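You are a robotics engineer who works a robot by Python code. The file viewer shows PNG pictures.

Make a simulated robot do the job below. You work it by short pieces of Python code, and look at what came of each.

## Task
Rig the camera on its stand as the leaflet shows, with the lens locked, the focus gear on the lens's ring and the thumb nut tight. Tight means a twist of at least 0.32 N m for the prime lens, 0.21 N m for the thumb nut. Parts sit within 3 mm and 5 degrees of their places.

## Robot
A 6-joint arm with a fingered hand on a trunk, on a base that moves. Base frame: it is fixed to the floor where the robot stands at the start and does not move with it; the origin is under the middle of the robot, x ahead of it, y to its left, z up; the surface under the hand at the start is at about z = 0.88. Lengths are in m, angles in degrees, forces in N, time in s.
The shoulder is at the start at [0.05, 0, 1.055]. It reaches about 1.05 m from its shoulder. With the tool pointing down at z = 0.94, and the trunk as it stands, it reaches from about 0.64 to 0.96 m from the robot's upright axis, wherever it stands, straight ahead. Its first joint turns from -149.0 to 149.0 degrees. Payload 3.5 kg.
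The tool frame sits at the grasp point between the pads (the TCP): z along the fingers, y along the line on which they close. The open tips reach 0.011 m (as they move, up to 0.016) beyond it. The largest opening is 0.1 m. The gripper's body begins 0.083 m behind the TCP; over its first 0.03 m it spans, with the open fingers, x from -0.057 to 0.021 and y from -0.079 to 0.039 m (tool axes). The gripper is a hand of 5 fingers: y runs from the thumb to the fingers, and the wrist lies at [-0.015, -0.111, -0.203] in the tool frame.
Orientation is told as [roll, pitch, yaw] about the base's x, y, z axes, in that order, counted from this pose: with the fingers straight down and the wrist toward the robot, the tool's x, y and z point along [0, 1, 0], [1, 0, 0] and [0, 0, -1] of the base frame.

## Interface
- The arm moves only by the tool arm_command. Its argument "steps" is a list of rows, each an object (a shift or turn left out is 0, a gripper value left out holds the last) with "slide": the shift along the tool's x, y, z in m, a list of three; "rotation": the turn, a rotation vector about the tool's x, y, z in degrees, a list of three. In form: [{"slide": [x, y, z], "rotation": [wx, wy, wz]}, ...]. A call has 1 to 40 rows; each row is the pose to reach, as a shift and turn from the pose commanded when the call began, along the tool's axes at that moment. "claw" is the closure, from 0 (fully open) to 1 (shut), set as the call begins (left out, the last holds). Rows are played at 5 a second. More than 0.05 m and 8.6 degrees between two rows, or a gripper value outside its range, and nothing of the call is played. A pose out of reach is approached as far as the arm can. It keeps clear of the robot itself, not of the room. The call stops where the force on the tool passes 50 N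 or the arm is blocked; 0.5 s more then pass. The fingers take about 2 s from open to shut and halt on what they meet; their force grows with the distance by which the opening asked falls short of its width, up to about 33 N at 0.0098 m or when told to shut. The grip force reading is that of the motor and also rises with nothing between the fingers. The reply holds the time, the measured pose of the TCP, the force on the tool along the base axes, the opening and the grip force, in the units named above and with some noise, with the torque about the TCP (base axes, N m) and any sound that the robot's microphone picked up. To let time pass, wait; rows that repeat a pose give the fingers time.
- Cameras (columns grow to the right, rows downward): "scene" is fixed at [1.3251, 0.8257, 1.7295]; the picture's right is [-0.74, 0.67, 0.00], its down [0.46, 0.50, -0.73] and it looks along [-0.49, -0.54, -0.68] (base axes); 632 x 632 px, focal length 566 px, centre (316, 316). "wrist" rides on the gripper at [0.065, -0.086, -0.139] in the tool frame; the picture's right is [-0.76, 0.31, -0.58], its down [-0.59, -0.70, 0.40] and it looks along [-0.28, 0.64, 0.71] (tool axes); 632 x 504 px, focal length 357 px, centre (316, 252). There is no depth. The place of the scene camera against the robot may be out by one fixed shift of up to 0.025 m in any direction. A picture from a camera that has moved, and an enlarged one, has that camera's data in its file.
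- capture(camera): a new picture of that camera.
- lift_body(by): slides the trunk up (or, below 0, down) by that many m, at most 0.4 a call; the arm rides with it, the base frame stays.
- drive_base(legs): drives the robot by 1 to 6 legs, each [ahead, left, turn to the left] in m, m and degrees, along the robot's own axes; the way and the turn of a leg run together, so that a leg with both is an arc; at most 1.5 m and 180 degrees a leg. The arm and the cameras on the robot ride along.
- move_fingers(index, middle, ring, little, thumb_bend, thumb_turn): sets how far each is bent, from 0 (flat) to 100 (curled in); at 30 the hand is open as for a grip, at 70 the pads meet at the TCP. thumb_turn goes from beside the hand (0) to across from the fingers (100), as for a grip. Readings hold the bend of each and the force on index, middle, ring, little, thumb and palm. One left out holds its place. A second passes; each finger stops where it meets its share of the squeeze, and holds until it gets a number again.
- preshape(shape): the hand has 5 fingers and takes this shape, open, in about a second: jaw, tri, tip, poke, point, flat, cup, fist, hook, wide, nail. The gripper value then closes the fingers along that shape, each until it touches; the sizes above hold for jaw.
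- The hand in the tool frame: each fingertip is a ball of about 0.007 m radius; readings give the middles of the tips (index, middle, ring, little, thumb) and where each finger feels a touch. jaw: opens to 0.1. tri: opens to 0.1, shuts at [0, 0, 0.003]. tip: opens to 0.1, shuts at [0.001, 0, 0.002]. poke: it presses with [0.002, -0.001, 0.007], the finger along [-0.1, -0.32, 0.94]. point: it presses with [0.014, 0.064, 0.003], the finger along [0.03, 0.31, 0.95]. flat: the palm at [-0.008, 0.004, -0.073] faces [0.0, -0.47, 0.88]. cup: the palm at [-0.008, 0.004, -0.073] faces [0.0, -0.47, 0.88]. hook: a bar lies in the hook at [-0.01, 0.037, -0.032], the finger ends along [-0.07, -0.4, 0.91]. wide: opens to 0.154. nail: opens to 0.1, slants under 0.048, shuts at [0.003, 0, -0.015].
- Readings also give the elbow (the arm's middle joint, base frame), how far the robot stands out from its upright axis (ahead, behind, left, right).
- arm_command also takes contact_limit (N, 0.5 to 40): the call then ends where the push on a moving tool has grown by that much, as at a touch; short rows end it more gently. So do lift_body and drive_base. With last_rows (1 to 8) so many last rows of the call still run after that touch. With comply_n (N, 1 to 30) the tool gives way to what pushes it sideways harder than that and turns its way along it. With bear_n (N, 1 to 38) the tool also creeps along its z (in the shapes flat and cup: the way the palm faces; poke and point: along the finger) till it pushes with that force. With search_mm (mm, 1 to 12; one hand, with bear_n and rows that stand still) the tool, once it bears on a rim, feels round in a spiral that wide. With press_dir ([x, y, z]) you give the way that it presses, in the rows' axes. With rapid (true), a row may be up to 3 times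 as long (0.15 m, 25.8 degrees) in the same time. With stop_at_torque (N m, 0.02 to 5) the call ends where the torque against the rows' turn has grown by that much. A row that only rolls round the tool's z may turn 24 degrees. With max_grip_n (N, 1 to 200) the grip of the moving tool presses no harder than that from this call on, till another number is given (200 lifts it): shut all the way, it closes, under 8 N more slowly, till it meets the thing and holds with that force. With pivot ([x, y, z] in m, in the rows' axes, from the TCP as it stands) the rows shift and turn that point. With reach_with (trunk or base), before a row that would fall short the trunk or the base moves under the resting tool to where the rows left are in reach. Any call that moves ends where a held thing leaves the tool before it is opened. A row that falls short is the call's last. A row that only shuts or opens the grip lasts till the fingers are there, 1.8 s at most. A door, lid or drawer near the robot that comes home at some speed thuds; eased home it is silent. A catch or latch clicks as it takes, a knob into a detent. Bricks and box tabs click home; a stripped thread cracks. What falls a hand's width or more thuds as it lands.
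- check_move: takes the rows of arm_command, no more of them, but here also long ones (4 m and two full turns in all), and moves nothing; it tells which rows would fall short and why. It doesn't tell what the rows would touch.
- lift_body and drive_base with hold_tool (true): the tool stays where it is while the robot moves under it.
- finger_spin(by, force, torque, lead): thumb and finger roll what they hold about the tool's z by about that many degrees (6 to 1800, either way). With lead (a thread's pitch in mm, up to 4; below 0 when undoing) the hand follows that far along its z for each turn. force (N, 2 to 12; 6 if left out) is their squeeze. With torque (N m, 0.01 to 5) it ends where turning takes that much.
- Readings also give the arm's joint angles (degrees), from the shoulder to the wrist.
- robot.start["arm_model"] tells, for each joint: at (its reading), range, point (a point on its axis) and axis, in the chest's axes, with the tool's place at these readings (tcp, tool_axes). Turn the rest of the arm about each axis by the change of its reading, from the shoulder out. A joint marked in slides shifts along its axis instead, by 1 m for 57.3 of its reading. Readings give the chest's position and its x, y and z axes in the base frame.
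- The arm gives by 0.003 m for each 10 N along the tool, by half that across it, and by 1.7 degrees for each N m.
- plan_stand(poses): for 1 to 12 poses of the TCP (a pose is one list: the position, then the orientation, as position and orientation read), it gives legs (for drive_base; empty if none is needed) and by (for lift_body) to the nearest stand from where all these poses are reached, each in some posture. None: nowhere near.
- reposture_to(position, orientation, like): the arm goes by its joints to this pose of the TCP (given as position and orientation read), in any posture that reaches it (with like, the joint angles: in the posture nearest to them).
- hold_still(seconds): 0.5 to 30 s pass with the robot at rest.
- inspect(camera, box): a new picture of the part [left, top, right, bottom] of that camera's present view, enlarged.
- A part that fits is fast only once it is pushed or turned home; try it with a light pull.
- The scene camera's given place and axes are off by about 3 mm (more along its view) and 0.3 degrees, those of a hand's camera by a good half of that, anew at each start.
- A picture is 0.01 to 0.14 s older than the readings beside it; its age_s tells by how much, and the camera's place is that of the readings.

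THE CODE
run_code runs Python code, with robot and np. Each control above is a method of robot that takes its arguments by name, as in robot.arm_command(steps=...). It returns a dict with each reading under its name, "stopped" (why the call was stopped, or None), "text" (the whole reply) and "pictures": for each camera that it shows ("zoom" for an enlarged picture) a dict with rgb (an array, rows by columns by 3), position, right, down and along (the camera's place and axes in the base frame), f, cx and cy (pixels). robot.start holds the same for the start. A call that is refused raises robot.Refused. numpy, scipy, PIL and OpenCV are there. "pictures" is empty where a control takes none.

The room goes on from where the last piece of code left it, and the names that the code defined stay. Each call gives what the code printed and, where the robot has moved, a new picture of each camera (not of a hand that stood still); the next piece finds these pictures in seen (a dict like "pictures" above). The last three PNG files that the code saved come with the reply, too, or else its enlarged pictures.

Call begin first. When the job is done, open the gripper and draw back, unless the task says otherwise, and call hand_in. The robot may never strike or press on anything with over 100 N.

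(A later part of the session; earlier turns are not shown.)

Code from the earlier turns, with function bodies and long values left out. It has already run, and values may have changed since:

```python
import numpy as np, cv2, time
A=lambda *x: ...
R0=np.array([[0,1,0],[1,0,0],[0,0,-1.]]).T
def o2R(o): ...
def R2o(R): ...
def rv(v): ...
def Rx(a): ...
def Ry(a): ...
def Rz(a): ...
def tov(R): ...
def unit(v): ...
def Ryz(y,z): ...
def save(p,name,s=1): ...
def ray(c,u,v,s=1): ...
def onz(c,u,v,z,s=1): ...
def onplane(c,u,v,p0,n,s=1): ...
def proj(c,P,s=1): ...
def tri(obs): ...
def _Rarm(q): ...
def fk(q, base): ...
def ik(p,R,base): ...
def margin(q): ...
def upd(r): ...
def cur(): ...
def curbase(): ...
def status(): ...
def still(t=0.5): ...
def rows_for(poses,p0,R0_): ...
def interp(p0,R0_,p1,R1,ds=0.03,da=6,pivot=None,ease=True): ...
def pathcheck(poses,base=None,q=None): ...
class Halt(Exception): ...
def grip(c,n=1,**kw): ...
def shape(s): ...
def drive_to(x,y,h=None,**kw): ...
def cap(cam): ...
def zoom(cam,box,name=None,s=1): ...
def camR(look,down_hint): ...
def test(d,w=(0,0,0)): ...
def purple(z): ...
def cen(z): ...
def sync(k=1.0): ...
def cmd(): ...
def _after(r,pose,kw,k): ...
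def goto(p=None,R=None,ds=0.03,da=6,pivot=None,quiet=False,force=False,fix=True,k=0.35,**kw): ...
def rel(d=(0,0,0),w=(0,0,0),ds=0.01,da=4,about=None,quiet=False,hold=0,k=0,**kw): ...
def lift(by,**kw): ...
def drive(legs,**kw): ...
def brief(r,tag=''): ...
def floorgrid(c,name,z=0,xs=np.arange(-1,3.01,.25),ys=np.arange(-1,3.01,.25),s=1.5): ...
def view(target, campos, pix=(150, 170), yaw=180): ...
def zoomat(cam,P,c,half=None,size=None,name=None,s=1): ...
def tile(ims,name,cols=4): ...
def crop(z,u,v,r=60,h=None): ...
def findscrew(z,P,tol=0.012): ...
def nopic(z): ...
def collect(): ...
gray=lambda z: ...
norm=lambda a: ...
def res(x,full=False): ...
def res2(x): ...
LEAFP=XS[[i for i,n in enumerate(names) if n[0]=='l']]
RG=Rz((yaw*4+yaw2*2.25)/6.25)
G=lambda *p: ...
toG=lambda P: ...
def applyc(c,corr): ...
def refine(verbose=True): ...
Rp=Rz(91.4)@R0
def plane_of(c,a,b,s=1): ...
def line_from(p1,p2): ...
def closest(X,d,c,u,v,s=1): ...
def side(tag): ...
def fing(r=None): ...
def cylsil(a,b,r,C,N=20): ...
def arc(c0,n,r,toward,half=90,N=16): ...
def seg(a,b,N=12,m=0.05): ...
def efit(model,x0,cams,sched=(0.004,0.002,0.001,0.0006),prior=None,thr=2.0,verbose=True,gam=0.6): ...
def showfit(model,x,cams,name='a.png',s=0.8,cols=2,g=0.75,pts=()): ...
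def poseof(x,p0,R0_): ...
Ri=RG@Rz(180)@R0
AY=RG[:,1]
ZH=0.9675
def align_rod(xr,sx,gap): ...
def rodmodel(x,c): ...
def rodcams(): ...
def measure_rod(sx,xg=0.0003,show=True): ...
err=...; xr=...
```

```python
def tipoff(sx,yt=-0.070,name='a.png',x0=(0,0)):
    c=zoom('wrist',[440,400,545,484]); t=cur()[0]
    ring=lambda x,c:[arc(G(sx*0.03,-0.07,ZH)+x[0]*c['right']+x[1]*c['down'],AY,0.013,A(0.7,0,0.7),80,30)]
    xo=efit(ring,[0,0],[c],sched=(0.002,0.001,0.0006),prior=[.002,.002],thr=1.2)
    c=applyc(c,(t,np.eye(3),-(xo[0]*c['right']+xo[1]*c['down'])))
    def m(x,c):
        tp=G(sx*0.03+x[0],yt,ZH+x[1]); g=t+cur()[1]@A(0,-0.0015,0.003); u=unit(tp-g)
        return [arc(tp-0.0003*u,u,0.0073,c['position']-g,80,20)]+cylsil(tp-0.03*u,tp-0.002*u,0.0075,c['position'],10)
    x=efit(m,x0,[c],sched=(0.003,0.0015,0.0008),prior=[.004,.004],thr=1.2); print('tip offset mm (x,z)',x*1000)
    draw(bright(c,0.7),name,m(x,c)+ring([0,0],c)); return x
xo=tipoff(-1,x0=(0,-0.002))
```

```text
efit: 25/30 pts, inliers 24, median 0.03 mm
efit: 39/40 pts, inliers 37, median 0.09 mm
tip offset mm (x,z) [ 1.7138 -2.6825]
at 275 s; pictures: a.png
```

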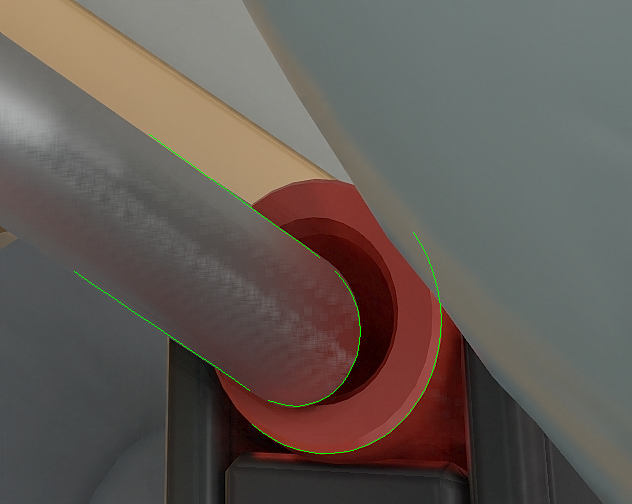

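```python
rel(-AY*0.0015,quiet=True)
rel((0,0,0),RG@A(0.9,0,0.6),quiet=True); still(); xo=tipoff(-1,yt=-0.0715,name='b.png')
if np.hypot(*xo)<0.0018:
    r=rel(AY*0.02,ds=0.002,contact_limit=4); brief(still()); print(toG(cur()[0]))
    z=zoom('wrist',[400,370,564,501],'a.png',0.8)
```

```text
efit: 30/30 pts, inliers 22, median 0.20 mm
efit: 40/40 pts, inliers 40, median 0.06 mm
tip offset mm (x,z) [-0.3438 -1.1154]
rel t=279.6 p=[0.9756, 0.1657, 0.9713] o=[-0.2, 0.1, -179.1] F=[-0.1, 0.9, -1.2] T=[0.01, 0.02, 0.02] w=0.0101 g=13.9 touch: [[0.0093, 0.0064, 0.0031], [-0.0105, 0.0075, 0.005], -, -, [-0.0001, -0.0088, 0.0028]]
 t=280.1 p=[0.9757, 0.1656, 0.9714] o=[-0.2, 0.1, -179.1] F=[-0.8, 0.05, -0.5] T=[0.0, -0.01, 0.03] w=0.0101 g=14.0 touch: [[0.0088, 0.0067, 0.003], [-0.0101, 0.0067, 0.0033], -, -, [-0.0001, -0.0082, 0.003]]
[-0.0329 -0.2009  0.9714]
at 280 s; pictures: scene, wrist, b.png, a.png
```

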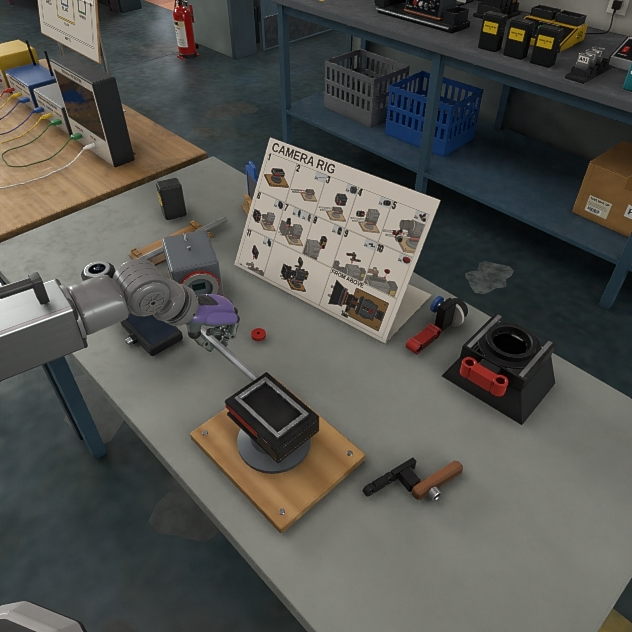

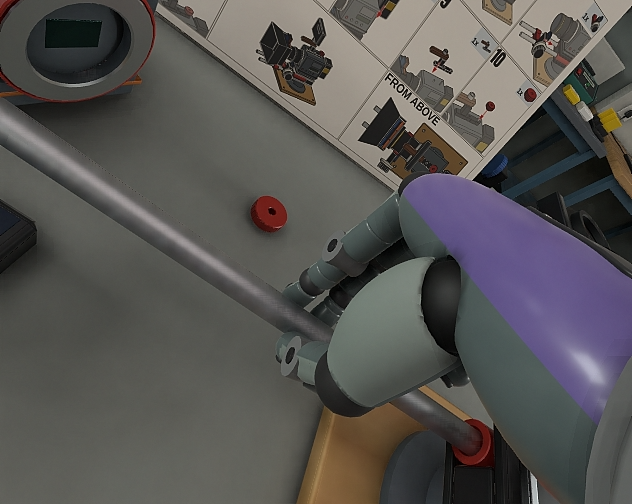

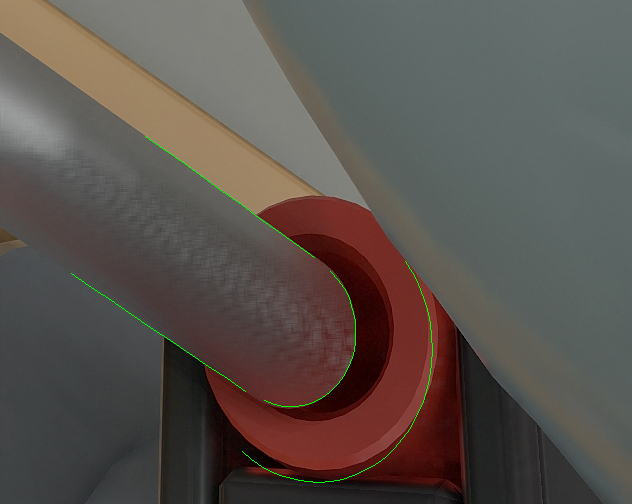

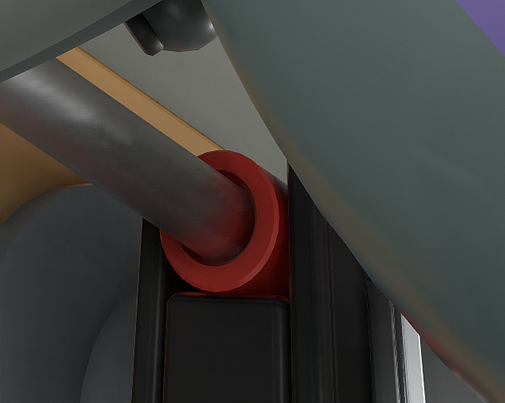

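```python
rel(RG@A(0.0013,0.006,-0.0003),ds=0.003,contact_limit=4)
for i in range(4):
    r=rel(AY*0.02,ds=0.002,contact_limit=5); print(toG(cur()[0]))
    if r['stopped']: break
brief(still())
```

```text
rel t=281.1 p=[0.9768, 0.1726, 0.9711] o=[-0.2, 0.1, -179.1] F=[0.1, -0.3, -0.5] T=[-0.05, -0.01, 0.04] w=0.0101 g=13.8 touch: [[0.0097, 0.0072, 0.003], [-0.01, 0.0075, 0.0037], -, -, [0.0005, -0.008, 0.0031]]
rel t=283.4 p=[0.9768, 0.19, 0.9712] o=[-0.2, 0.1, -179.1] F=[0.3, -1.5, -0.4] T=[0.01, 0.0, -0.02] w=0.008 g=13.7 touch: [[0.0087, 0.0057, 0.0037], [-0.0103, 0.0069, 0.0052], -, -, [0.0003, -0.0083, 0.0034]]
[-0.0311 -0.1765  0.9712]
rel t=285.8 p=[0.9755, 0.2107, 0.9709] o=[-0.2, 0.1, -179.1] F=[-1.0, -1.8, 0.3] T=[-0.01, 0.03, -0.01] w=0.008 g=13.4 touch: [[0.0088, 0.0061, 0.0028], [-0.01, 0.0071, 0.0038], -, -, [-0.0004, -0.0082, 0.0024]]
[-0.0318 -0.1558  0.9709]
rel t=288.6 p=[0.9746, 0.2265, 0.9719] o=[-0.1, 0.1, -179.1] F=[0.3, -3.8, 0.6] T=[-0.01, 0.03, 0.01] w=0.0081 g=13.4 touch: [[0.0083, 0.0057, 0.0032], [-0.0097, 0.0056, 0.0039], -, -, [0.0002, -0.0089, 0.0026]] | stopped in row 10: the force on the tool changed by as much as was asked; the commanded pose now lies on the row's line, as far along as the tool got
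[-0.0322 -0.14    0.9719]
 t=289.1 p=[0.9747, 0.2265, 0.9717] o=[-0.1, 0.1, -179.1] F=[-0.3, -3.72, -0.16] T=[-0.02, -0.01, 0.06] w=0.0088 g=14.0 touch: [[0.0081, 0.006, 0.0027], [-0.0105, 0.0067, 0.0033], -, -, [0.0004, -0.009, 0.0032]]
at 289 s; pictures: scene, wrist
```

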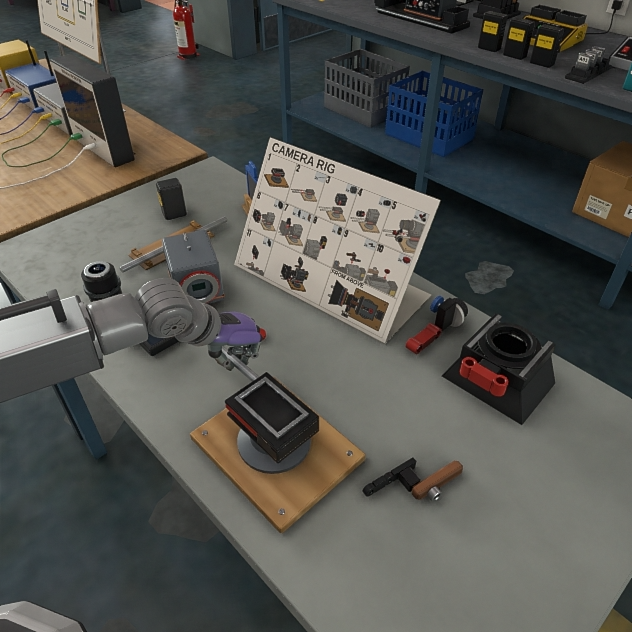

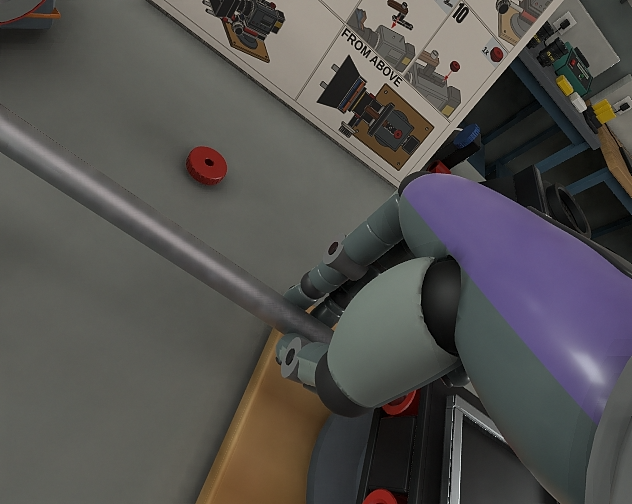

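```python
r=rel(AY*0.004,ds=0.001,contact_limit=6); brief(still()); print(toG(cur()[0]))
r=rel(-AY*0.002,ds=0.001); brief(still()); print(toG(cur()[0]))
r=rel(-AY*0.003,ds=0.001,contact_limit=5); brief(still()); print(toG(cur()[0]))
```

```text
rel t=291.0 p=[0.9754, 0.227, 0.9724] o=[-0.1, 0.1, -179.1] F=[-2.0, -6.5, -0.1] T=[0.0, 0.03, -0.02] w=0.0087 g=14.2 touch: [[0.0085, 0.0059, 0.0027], [-0.0096, 0.0063, 0.0045], -, -, [0.0, -0.0087, 0.0029]] | stopped in row 4: the force on the tool changed by as much as was asked; the commanded pose now lies on the row's line, as far along as the tool got
 t=291.5 p=[0.9754, 0.227, 0.9724] o=[-0.1, 0.1, -179.1] F=[-1.59, -5.47, 0.19] T=[-0.05, 0.03, -0.01] w=0.0087 g=14.2 touch: [[0.0079, 0.0055, 0.0035], [-0.009, 0.0054, 0.0041], -, -, [-0.0002, -0.0092, 0.0023]]
[-0.0314 -0.1395  0.9724]
rel t=292.2 p=[0.9756, 0.2265, 0.9726] o=[-0.2, 0.1, -179.2] F=[-2.1, -1.2, 0.1] T=[0.01, -0.01, -0.03] w=0.0083 g=13.8 touch: [[0.0082, 0.0048, 0.0034], [-0.0091, 0.0058, 0.0039], -, -, [0.0001, -0.0086, 0.0026]]
 t=292.7 p=[0.9757, 0.2271, 0.9729] o=[-0.2, 0.1, -179.2] F=[-2.0, -1.0, 0.33] T=[0.02, -0.01, -0.06] w=0.0083 g=13.8 touch: [[0.0075, 0.0059, 0.0033], [-0.0088, 0.0055, 0.0043], -, -, [0.0004, -0.0096, 0.0023]]
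[-0.0311 -0.1394  0.9729]
rel t=293.8 p=[0.9753, 0.2257, 0.9716] o=[-0.2, 0.1, -179.2] F=[-1.0, 3.0, 2.1] T=[-0.04, 0.01, -0.07] w=0.0083 g=14.1 touch: [[0.0077, 0.0053, 0.0026], [-0.0089, 0.0055, 0.0041], -, -, [-0.0007, -0.0081, 0.0035]]
 t=294.3 p=[0.9753, 0.2257, 0.9717] o=[-0.2, 0.1, -179.2] F=[-0.71, 1.98, 1.87] T=[0.02, -0.02, -0.04] w=0.0083 g=14.5 touch: [[0.0088, 0.0064, 0.0035], [-0.0081, 0.0065, 0.0037], -, -, [-0.0009, -0.0085, 0.0033]]
[-0.0316 -0.1408  0.9717]
at 294 s; pictures: scene, wrist
```

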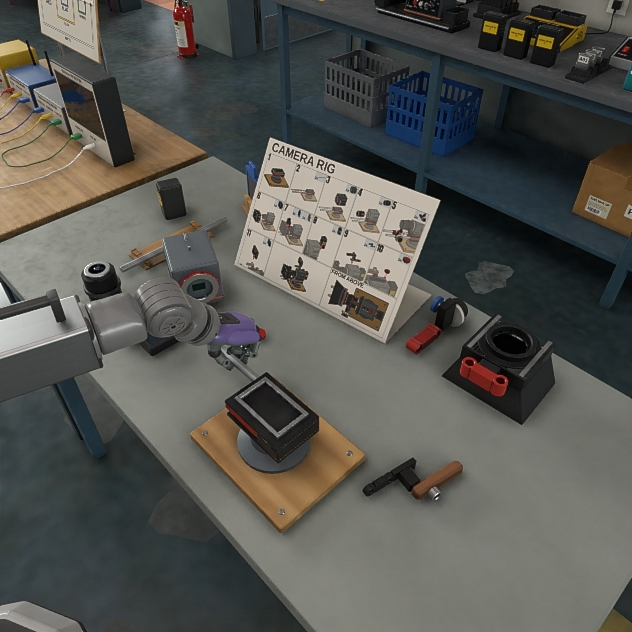

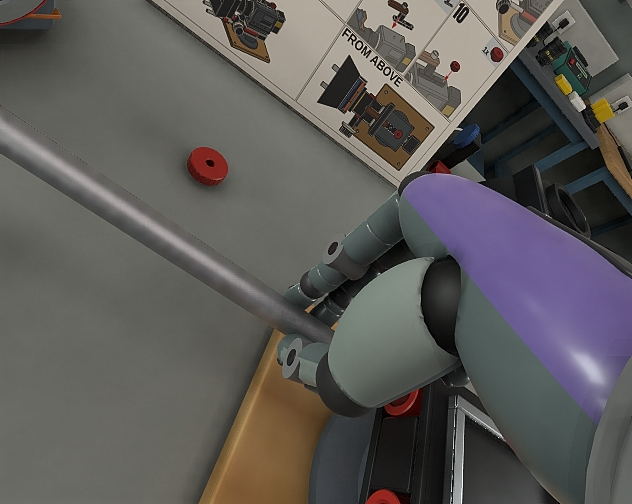

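```python
for i in range(2):
    r=rel(-AY*0.002,ds=0.001,quiet=True); r=still(); print(toG(cur()[0]),r['mean force'],r.get('touch'))
r=rel(AY*0.007,ds=0.001,quiet=True); r=still(); print(toG(cur()[0]),r['mean force'])
r=rel(AY*0.005,ds=0.001,contact_limit=4); r=still(); print(toG(cur()[0]),r['mean force'])
```

```text
[-0.0304 -0.1445  0.9724] [-1.73, 2.71, 0.63] [[0.0083, 0.0057, 0.0022], [-0.0087, 0.0054, 0.0037], None, None, [-0.0016, -0.0072, 0.0028]]
[-0.0315 -0.1465  0.971 ] [-0.65, 1.1, 0.15] [[0.0079, 0.0057, 0.0026], [-0.009, 0.0062, 0.0036], None, None, [-0.0014, -0.0085, 0.0034]]
[-0.0312 -0.1403  0.972 ] [-0.54, -1.35, 0.05]
rel t=300.2 p=[0.9753, 0.2267, 0.973] o=[-0.2, 0.1, -179.1] F=[-0.8, -2.5, -0.8] T=[-0.01, -0.03, -0.04] w=0.0088 g=13.5 touch: [[0.0076, 0.0054, 0.0025], [-0.0084, 0.0054, 0.0032], -, -, [0.0001, -0.0093, 0.0027]] | stopped in row 4: the force on the tool changed by as much as was asked; the commanded pose now lies on the row's line, as far along as the tool got
[-0.0315 -0.1398  0.973 ] [-0.02, -2.69, -0.47]
at 301 s; pictures: scene, wrist
```

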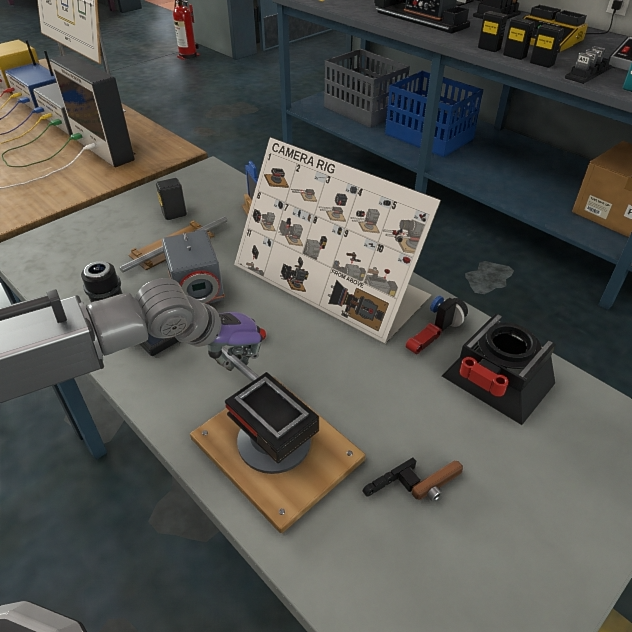

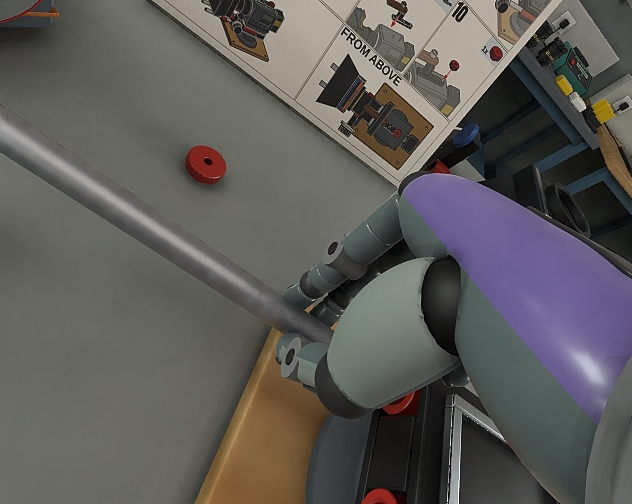

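```python
grip(0.70); rel((0,0,0.04),ds=0.01,quiet=True); goto(G(-0.03,-0.16,1.10),Ri,quiet=True)
# leaflet plane
m=LEAFP.mean(0); _,_,vt=np.linalg.svd(LEAFP-m); LN=vt[2]*np.sign(vt[2][0]); LH=unit(np.cross([0,0,1],LN)); LU=np.cross(LN,LH); LM=m; print(m,LN,LH)
def rect(c,centre,w,h,ppm):
    xs=(np.arange(int(w*ppm))+.5)/ppm-w/2; ys=(np.arange(int(h*ppm))+.5)/ppm-h/2
    P=centre+xs[None,:,None]*LH-ys[:,None,None]*LU; U=proj(c,P.reshape(-1,3)).reshape(len(ys),len(xs),2)-0.5
    return cv2.remap(c['rgb'].astype(np.uint8),U[...,0].astype(np.float32),U[...,1].astype(np.float32),cv2.INTER_CUBIC)
sc_=cap('scene'); cen=onplane(sc_,361,304,LM,LN); print(cen)
z=look('scene',cen,0.16); im=rect(z,cen,0.16,0.10,8000); save(bright({'rgb':im},0.6),'a.png')
```

```text
grip t=302.5 p=[0.9741, 0.2279, 0.9729] o=[-0.2, 0.1, -179.1] F=[-0.45, -0.95, -0.03] T=[0.0, -0.02, -0.02] w=0.0304 g=0.1 
  ff [0.0, 0.0, 0.0, 0.0, 0.0, 0.1]
[0.6776 0.1094 0.9603] [0.8528 0.1513 0.4998] [-0.1747  0.9846  0.    ]
[0.6728 0.2401 0.929 ]
at 305 s; pictures: scene, wrist, a.png
```

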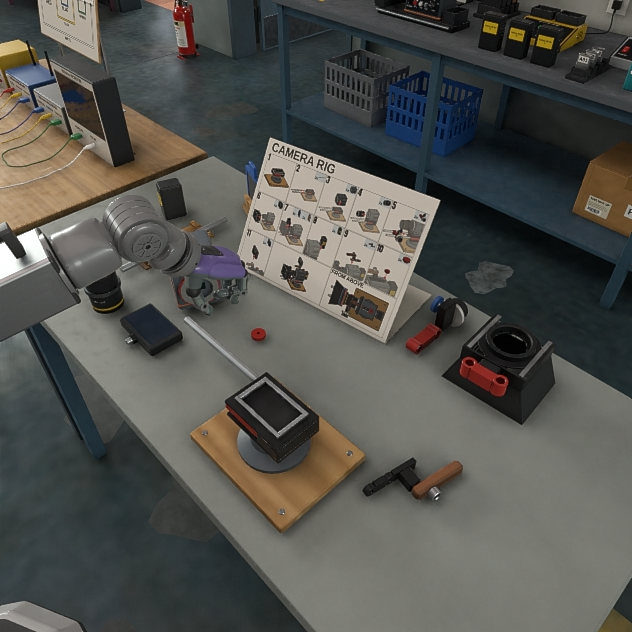

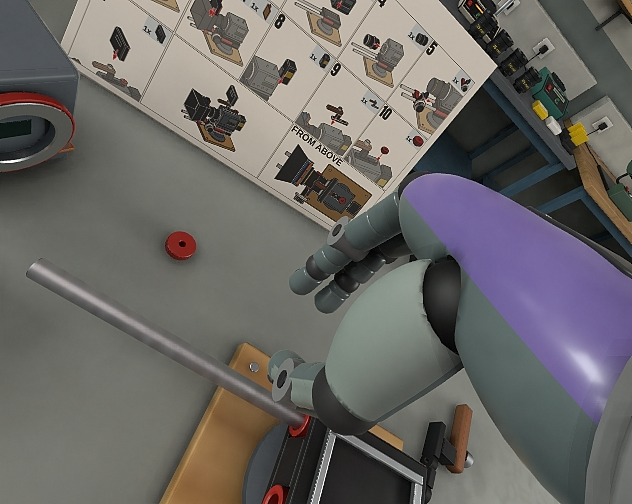

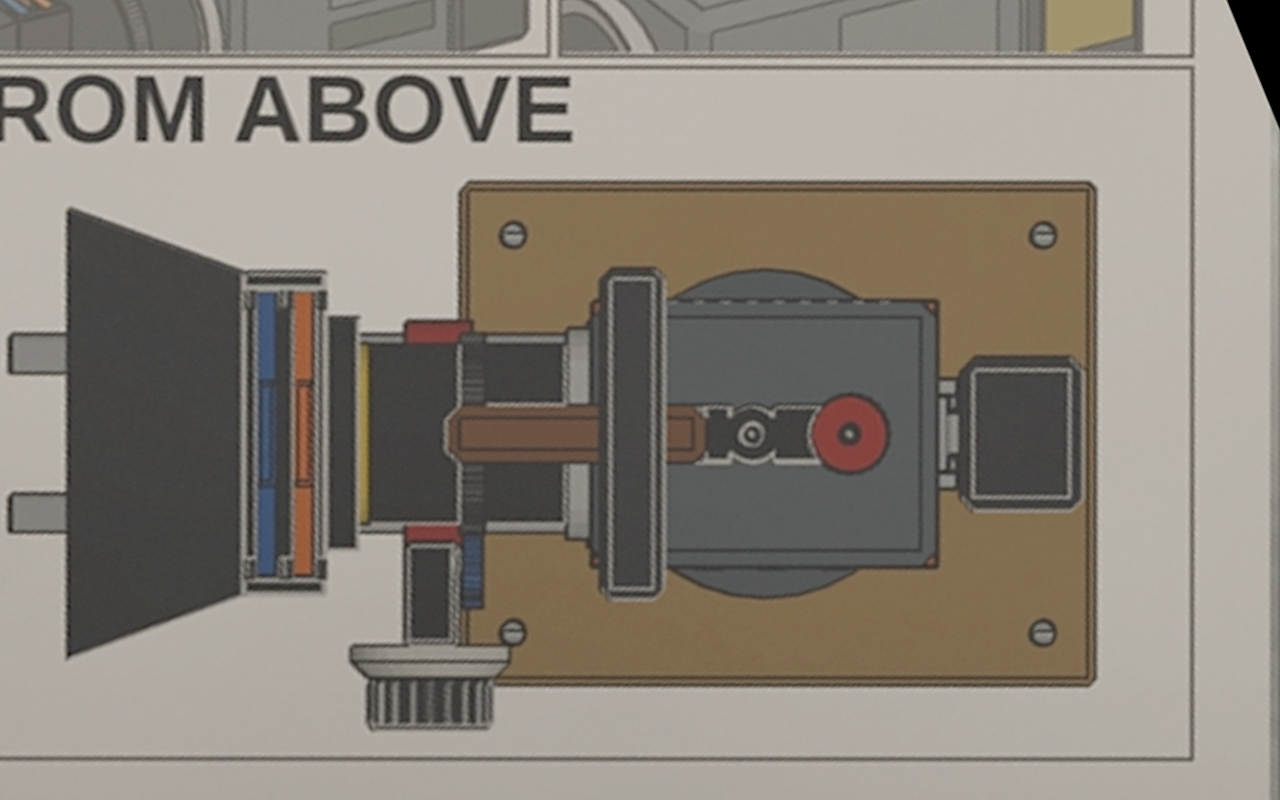

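```python
goto(A(1.03,0.08,1.12),Ri,quiet=True); drive_to(1.555,-0.10)
goto(A(0.86,-0.22,1.10),Rz(130)@R0,quiet=True); goto(A(0.8222,-0.2365,1.08),Rp,quiet=True); grip(0.73); goto(A(0.8222,-0.2365,0.97),Rp)
still(); cams=[zoom('wrist',[0,100,330,363]),zoom('scene',[105,195,235,325])]
def rod2(x,c):
    m=A(x[0],x[1],0.9007); u=A(np.cos(x[2]),np.sin(x[2]),0); C=c['position']
    if c['cam']=='wrist': return cylsil(m-0.148*u,m-0.03*u,0.0075,C,24)+[arc(m-0.1497*u,u,0.0073,C-m,70,10)]
    return cylsil(m+0.07*u,m+0.148*u,0.0075,C,16)+[arc(m+0.15*u,u,0.007,m-C,70,10)]
x2=efit(rod2,[0.8222,-0.237,np.radians(1.4)],cams,sched=(0.003,0.0015,0.0008),prior=[.003,.003,.02],thr=1.2); print(x2,np.degrees(x2[2])); showfit(rod2,x2,cams)
```

```text
drive t=309.2 p=[0.8666, -0.137, 1.1198] o=[0.0, 0.1, -178.3] F=[0.2, -0.6, 0.6] T=[0.03, 0.0, 0.03] w=0.0304 g=0.1 
  base [  1.5613  -0.1002 179.2      1.2023]
grip t=314.9 p=[0.8224, -0.2377, 1.0792] o=[0.1, 0.0, 91.4] F=[0.2, -0.14, -0.1] T=[0.03, 0.0, 0.01] w=0.0268 g=0.1 
  ff [0.0, 0.1, 0.0, 0.0, 0.0, 0.0]
goto t=316.5 p=[0.8209, -0.2355, 0.9698] o=[0.1, 0.0, 91.4] F=[0.1, 0.2, 0.2] T=[0.01, -0.03, 0.0] w=0.0266 g=0.2 
efit: 83/100 pts, inliers 74, median 0.03 mm
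[ 0.8224 -0.2366  0.0351] 2.0089028262378896
at 317 s; pictures: scene, wrist, a.png
```

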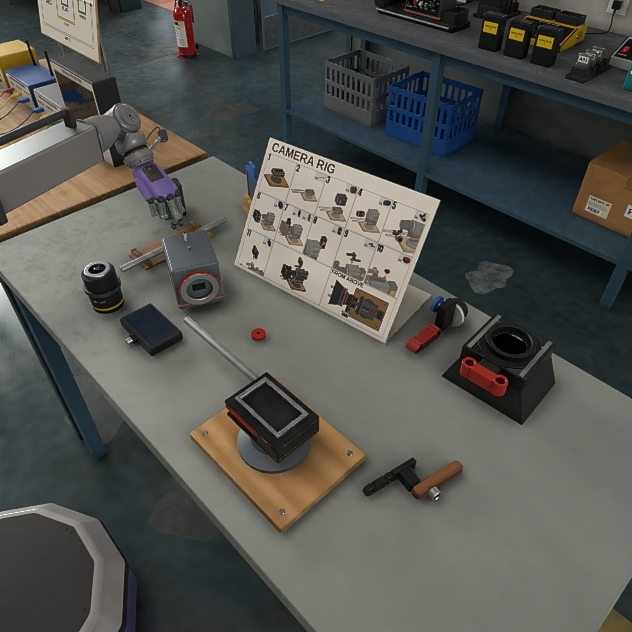

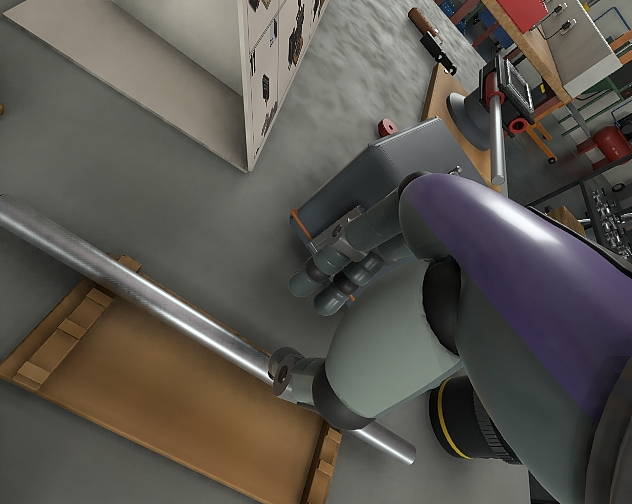

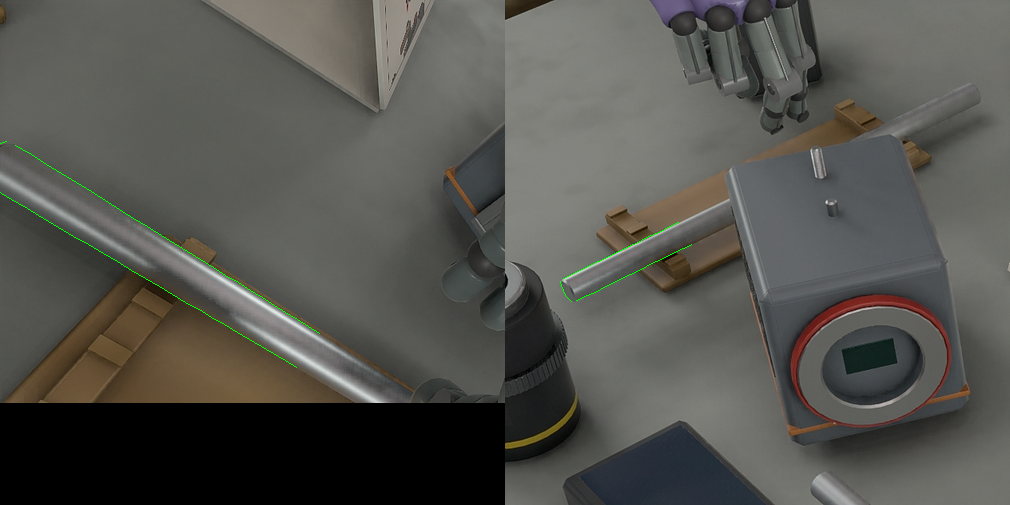

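```python
Rp=Rz(91.8)@R0
goto(A(0.8224,-0.2360,0.93),Rp,quiet=True); goto(A(0.8224,-0.2360,0.9042),Rp,ds=0.01,contact_limit=4)
r=grip(0.93,n=5,max_grip_n=4); fing()
ok=lambda r: r.get('touch') and all(abs(t[2]-0.003)<0.0025 for t in r['touch'] if t is not None)
if ok(r): r=grip(0.93,n=5,max_grip_n=8)
if ok(r): r=grip(0.96,n=5,max_grip_n=14)
if ok(r): rel((0,0,0.01),ds=0.003); brief(still(1))
```

```text
goto t=319.5 p=[0.8224, -0.2369, 0.9033] o=[0.1, -0.1, 92.0] F=[0.3, 0.3, -0.7] T=[0.01, 0.02, 0.0] w=0.0266 g=0.0 
grip t=321.3 p=[0.8225, -0.2369, 0.9034] o=[0.1, -0.1, 92.0] F=[-0.07, 0.06, 0.37] T=[0.02, 0.0, -0.01] w=0.0124 g=4.5 touch: [[0.0092, 0.0068, 0.0028], [-0.0091, 0.0062, 0.0043], -, -, [-0.0005, -0.0081, 0.0032]]
  ff [2.1, 2.1, 0.1, 0.0, 3.9, 0.1]
  tips [[9.3, 11.0, 3.2], [-8.2, 11.7, 4.5], [-23.2, -18.3, -49.2], [-32.2, -16.9, -56.6], [-0.5, -14.4, 2.8]]
grip t=322.4 p=[0.8224, -0.2369, 0.9033] o=[0.1, -0.1, 92.0] F=[0.04, 0.04, 0.03] T=[0.02, 0.0, -0.01] w=0.0105 g=7.6 touch: [[0.009, 0.0075, 0.0029], [-0.0093, 0.0053, 0.0029], -, -, [-0.0002, -0.0081, 0.0035]]
  ff [4.0, 3.7, 0.0, 0.1, 7.7, 0.1]
grip t=323.6 p=[0.8224, -0.2369, 0.9033] o=[0.1, -0.1, 92.0] F=[-0.12, 0.11, 0.32] T=[0.03, -0.02, -0.05] w=0.0119 g=13.8 touch: [[0.0081, 0.0067, 0.0027], [-0.009, 0.0065, 0.0031], -, -, [0.0002, -0.0075, 0.0025]]
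  ff [6.2, 6.6, 0.1, 0.0, 12.9, 0.0]
rel t=324.8 p=[0.8223, -0.2362, 0.913] o=[0.0, -0.1, 92.0] F=[0.2, 0.3, -1.1] T=[-0.01, 0.0, 0.01] w=0.0119 g=14.2 touch: [[0.0078, 0.0075, 0.0026], [-0.0079, 0.0073, 0.0028], -, -, [0.0005, -0.0083, 0.003]]
 t=325.8 p=[0.8223, -0.2362, 0.913] o=[0.1, -0.1, 92.0] F=[0.09, 0.38, -0.78] T=[-0.01, -0.03, -0.04] w=0.0119 g=14.2 touch: [[0.0082, 0.0064, 0.0033], [-0.0076, 0.0076, 0.0033], -, -, [-0.0001, -0.008, 0.0023]]
at 326 s; pictures: scene, wrist
```

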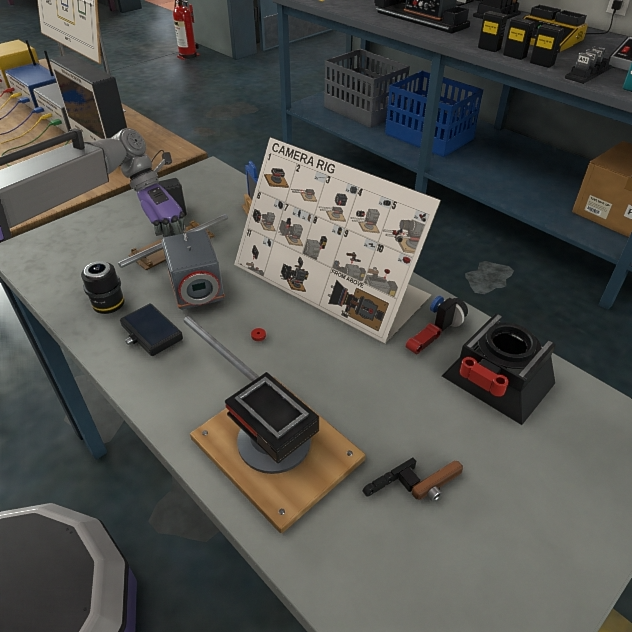

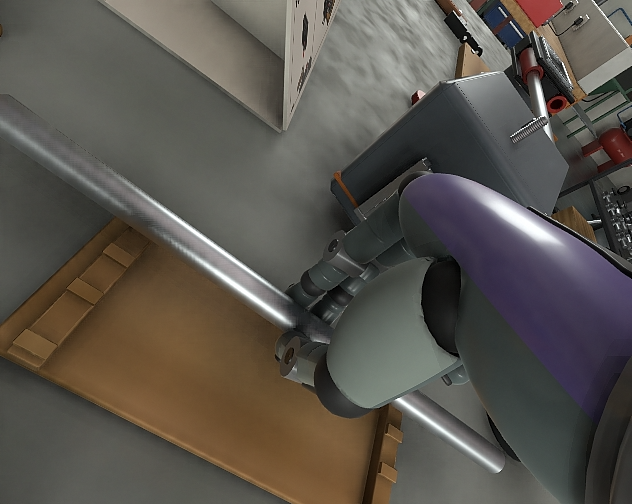

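```python
goto(A(0.8224,-0.238,1.09),Rp,ds=0.02,quiet=True)
goto(A(0.88,-0.22,1.09),Rz(181.6)@R0,ds=0.02,da=4,quiet=True)
drive_to(1.74,0.12)
goto(G(0.029,-0.25,1.05),Ri,ds=0.02,quiet=True); goto(G(0.029,-0.25,ZH+0.0035),Ri,ds=0.02); still()
cams=rodcams(); p,R=cur(); x0=np.r_[p+R@A(0,-0.0005,0.003),0,0]
xr=efit(rodmodel,x0,cams,sched=(0.006,0.003,0.0015,0.0008),prior=[.002,.005,.001,.05,.05],thr=1.2); print(toG(xr[:3]),np.degrees(xr[3:]),R.T@(xr[:3]-p))
showfit(rodmodel,xr,[cams[0],cams[2]])
```

```text
drive t=335.9 p=[1.0586, 0.0008, 1.0899] o=[0.1, 0.4, -178.5] F=[-0.7, 0.9, -0.6] T=[0.02, 0.01, -0.01] w=0.0112 g=14.2 touch: [[0.0091, 0.0075, 0.0029], [-0.0085, 0.0075, 0.0029], -, -, [-0.0002, -0.0081, 0.0028]]
  base [  1.7345   0.1257 179.1      1.2029]
goto t=339.7 p=[1.0383, 0.1196, 0.9714] o=[-0.1, 0.1, -178.5] F=[0.8, -1.2, -0.5] T=[0.01, 0.0, 0.02] w=0.0084 g=14.2 touch: [[0.008, 0.0074, 0.0024], [-0.0087, 0.0068, 0.0027], -, -, [0.0004, -0.0079, 0.0032]]
efit: 130/214 pts, inliers 109, median 0.15 mm
[ 0.0291 -0.2501  0.9665] [0.0266 1.1649] [ 0.0015 -0.0005  0.0051]
at 340 s; pictures: scene, wrist, a.png
```

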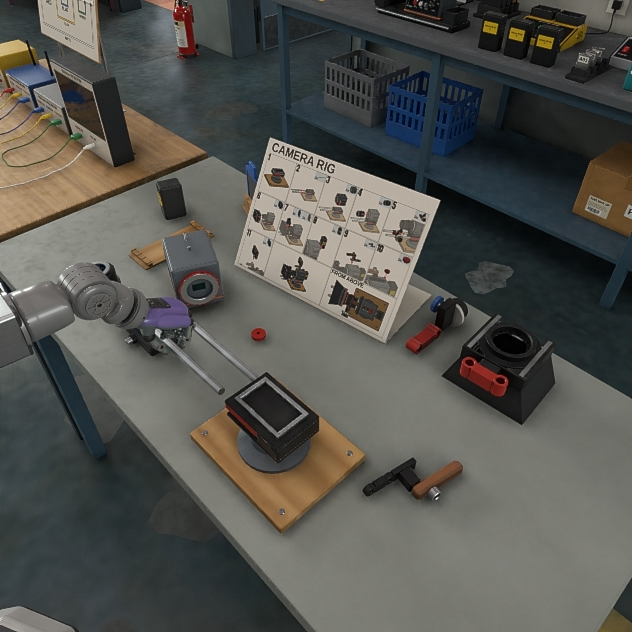

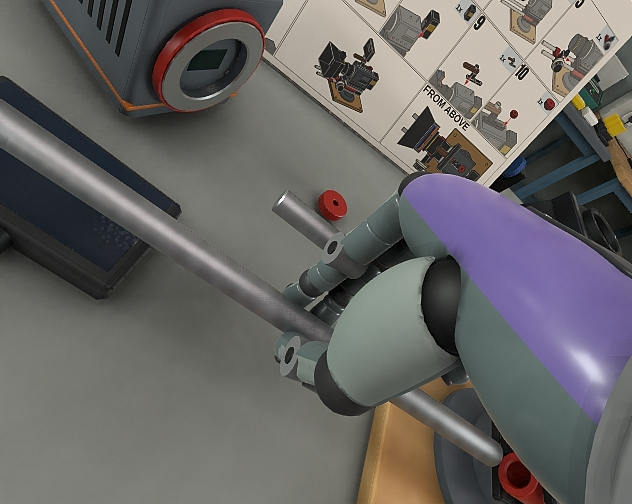

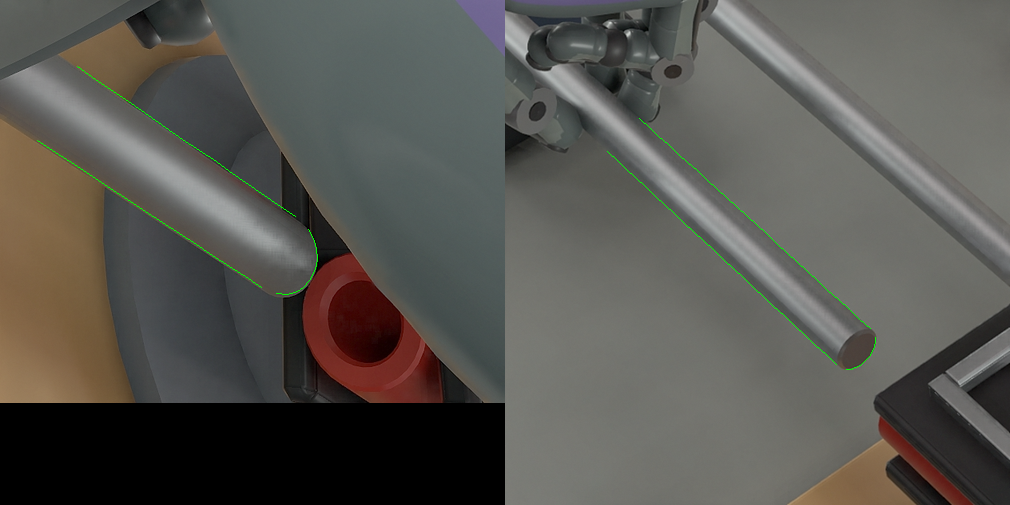

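```python
tip=xr[:3]+0.15*(RG@unit([xr[3],1,xr[4]]))
rel(G(0.03,-0.073,ZH)-tip,RG@A(-0.5,0,0),about=tip,ds=0.005); still()
yt=toG(cur()[0])[1]+0.149; print(yt); xo=tipoff(1,yt=yt,name='b.png')
if np.hypot(*xo)>0.0013:
    rel(RG@A(-0.7*xo[0],0,-0.7*xo[1]),quiet=True); still(); xo=tipoff(1,yt=toG(cur()[0])[1]+0.149,name='b.png')
r=rel(AY*0.02,ds=0.002,contact_limit=4); print(toG(cur()[0]))
z=zoom('wrist',[400,370,564,501],'a.png',0.8)
```

```text
rel t=341.7 p=[1.0386, 0.1467, 0.9708] o=[0.2, -0.3, -178.4] F=[-0.5, 0.4, -0.4] T=[0.0, 0.0, 0.02] w=0.0084 g=14.1 touch: [[0.0081, 0.0068, 0.0032], [-0.009, 0.0069, 0.0026], -, -, [-0.0005, -0.0082, 0.0029]]
-0.07285335001892443
efit: 27/30 pts, inliers 25, median 0.03 mm
efit: 40/40 pts, inliers 40, median 0.03 mm
tip offset mm (x,z) [0.1594 0.1314]
rel t=344.9 p=[1.0377, 0.1659, 0.9712] o=[0.2, -0.3, -178.4] F=[0.9, 0.2, -1.8] T=[-0.01, 0.02, 0.0] w=0.0084 g=14.2 touch: [[0.0089, 0.0055, 0.0026], [-0.009, 0.0072, 0.0023], -, -, [0.0011, -0.0078, 0.003]]
[ 0.0291 -0.2023  0.9712]
at 345 s; pictures: scene, wrist, b.png, a.png
```

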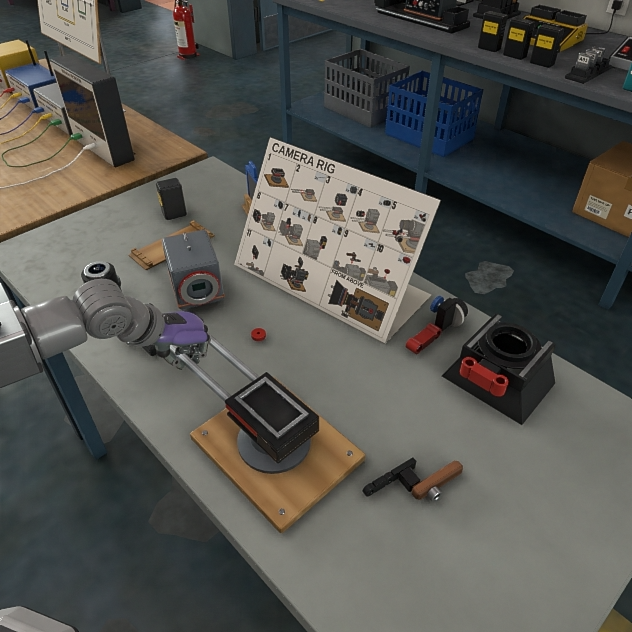

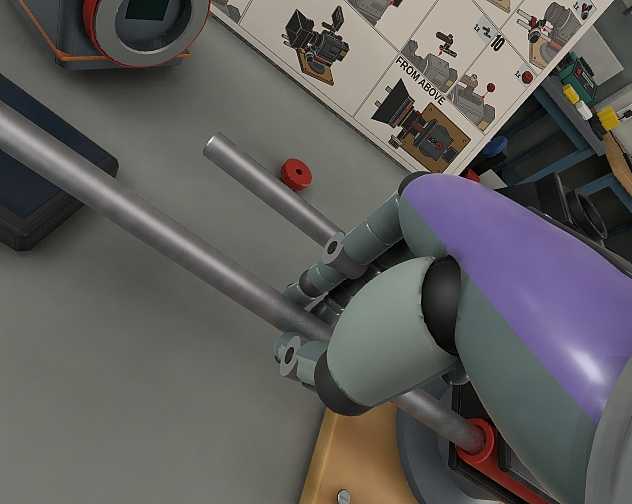

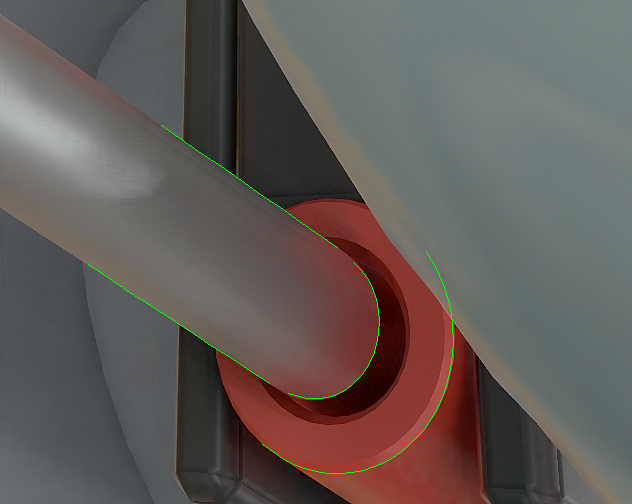

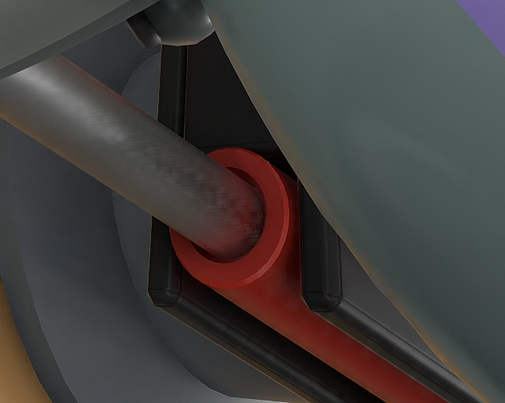

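```python
for i in range(4):
    r=rel(AY*0.02,ds=0.002,contact_limit=5); print(toG(cur()[0]))
    if r['stopped']: break
r=grip(1.0,n=4,max_grip_n=28)
for i in range(4):
    r=rel(AY*0.0015,ds=0.0015,hold=2); print(toG(cur()[0]))
    if r['mean force'][1]<-14: break
```

```text
rel t=347.2 p=[1.0361, 0.1847, 0.9714] o=[0.2, -0.2, -178.4] F=[-0.3, -0.7, -0.8] T=[0.01, -0.01, -0.05] w=0.0081 g=13.6 touch: [[0.0089, 0.0057, 0.0037], [-0.0083, 0.007, 0.0034], -, -, [0.0009, -0.0085, 0.0023]]
[ 0.0281 -0.1835  0.9714]
rel t=349.5 p=[1.0377, 0.2064, 0.9714] o=[0.2, -0.2, -178.4] F=[1.0, -0.9, -0.2] T=[-0.03, 0.0, -0.04] w=0.0081 g=13.0 touch: [[0.0087, 0.0059, 0.0029], [-0.008, 0.0071, 0.0029], -, -, [0.0024, -0.0074, 0.0035]]
[ 0.0303 -0.1619  0.9714]
rel t=351.9 p=[1.0357, 0.2257, 0.9714] o=[0.2, -0.3, -178.4] F=[-0.5, -0.8, -0.3] T=[-0.01, -0.01, -0.06] w=0.0081 g=13.1 touch: [[0.0085, 0.0072, 0.0035], [-0.0075, 0.007, 0.0033], -, -, [0.0015, -0.0075, 0.0033]]
[ 0.0288 -0.1425  0.9714]
rel t=353.4 p=[1.036, 0.2296, 0.9722] o=[0.2, -0.2, -178.4] F=[-0.6, -4.1, -0.3] T=[-0.01, -0.04, -0.02] w=0.0084 g=13.0 touch: [[0.0078, 0.0067, 0.0037], [-0.0079, 0.0067, 0.003], -, -, [0.0019, -0.0083, 0.0029]] | stopped in row 5: the force on the tool changed by as much as was asked; the commanded pose now lies on the row's line, as far along as the tool got
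[ 0.0292 -0.1386  0.9722]
grip t=354.4 p=[1.0362, 0.2305, 0.971] o=[0.2, -0.2, -178.4] F=[-0.93, -2.19, 0.15] T=[-0.05, -0.02, 0.03] w=0.0063 g=27.6 touch: [[0.0056, 0.0067, 0.0015], [-0.005, 0.0064, 0.0029], -, -, [0.0019, -0.0082, 0.0024]]
  ff [14.8, 15.0, 0.0, 0.0, 26.7, 0.0]
rel t=355.4 p=[1.0358, 0.2279, 0.9707] o=[0.3, -0.2, -178.3] F=[-0.15, -4.72, -0.61] T=[-0.05, 0.0, 0.03] w=0.007 g=28.0 touch: [[0.0049, 0.0066, 0.0023], [-0.0094, 0.0073, 0.0026], -, -, [0.0008, -0.0078, 0.0017]]
[ 0.029  -0.1403  0.9707]
rel t=356.0 p=[1.0347, 0.2299, 0.9695] o=[0.5, -0.1, -178.2] F=[0.06, -10.99, -0.29] T=[-0.06, 0.0, 0.09] w=0.0072 g=27.9 touch: [[0.0046, 0.008, 0.0016], [-0.0104, 0.0072, 0.003], -, -, [0.0011, -0.0078, 0.0013]]
[ 0.0279 -0.1383  0.9695]
rel t=356.7 p=[1.0371, 0.2299, 0.9713] o=[0.6, -0.1, -178.2] F=[-0.2, -14.91, -1.28] T=[-0.05, 0.03, 0.05] w=0.0072 g=28.1 touch: [[0.0051, 0.0068, 0.0018], [-0.0102, 0.007, 0.004], -, -, [0.0011, -0.0073, 0.0022]]
[ 0.0303 -0.1383  0.9713]
at 357 s; pictures: scene, wrist
```

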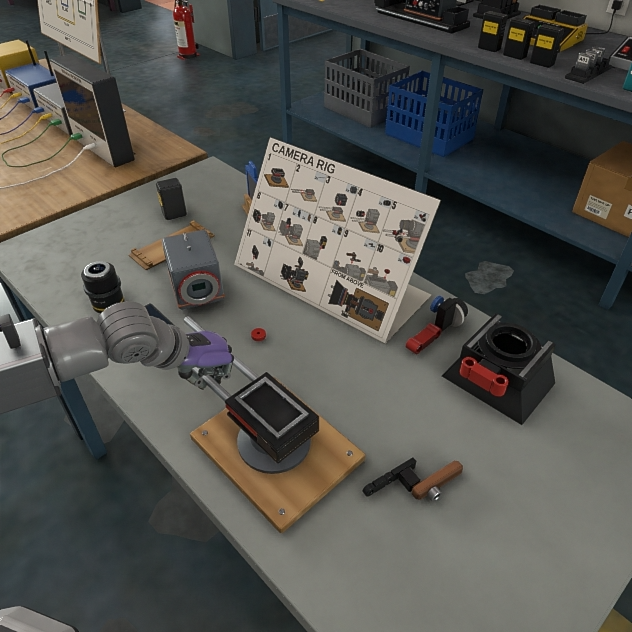

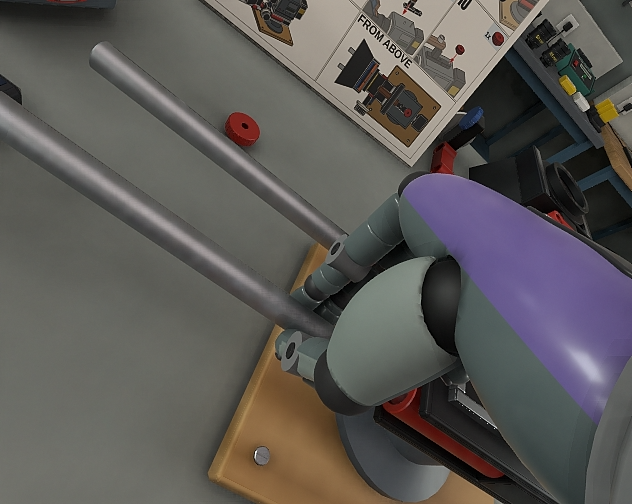

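```python
for i in range(6):
    r=rel(-AY*0.0015,ds=0.0015,hold=2,quiet=True); print(toG(cur()[0]),r['mean force'])
    if r['mean force'][1]>6: break
n=i+1
```

```text
[ 0.0303 -0.1387  0.9709] [0.35, -12.65, -1.18]
[ 0.0292 -0.1391  0.9701] [0.05, -10.98, -1.33]
[ 0.0293 -0.1396  0.9697] [-0.03, -7.03, -1.26]
[ 0.03   -0.1411  0.9706] [-0.81, -4.7, -1.13]
[ 0.0297 -0.1414  0.9711] [-0.73, -2.16, -1.64]
[ 0.0289 -0.1428  0.9706] [0.34, 0.05, -1.36]
at 361 s; pictures: scene, wrist
```

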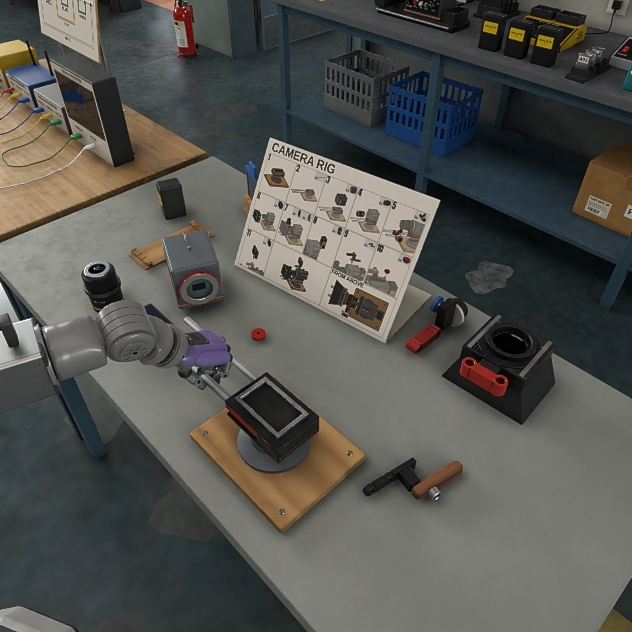

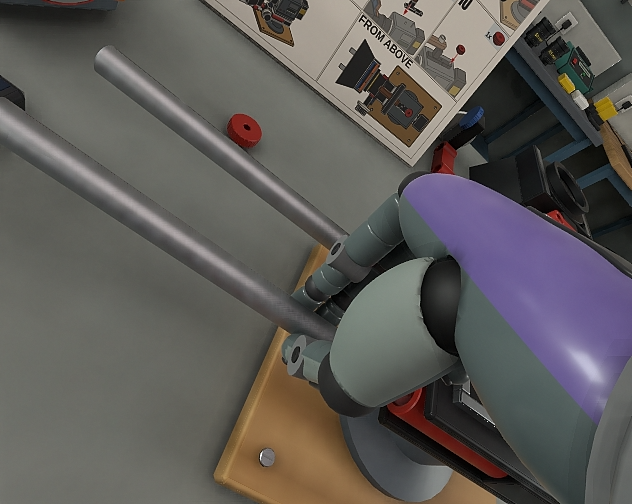

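```python
for i in range(4):
    r=rel(-AY*0.0015,ds=0.0015,hold=2,quiet=True); print(toG(cur()[0]),r['mean force'])
    if r['mean force'][1]>6: break
mute()
```

```text
[ 0.0282 -0.1433  0.9701] [0.63, 0.63, -1.76]
[ 0.0293 -0.1441  0.9701] [0.51, 0.61, -0.76]
[ 0.0295 -0.1473  0.9699] [0.28, 0.9, -1.88]
[ 0.0305 -0.1467  0.9705] [0.31, 0.58, -1.58]
at 364 s; pictures: scene, wrist, m.png
```

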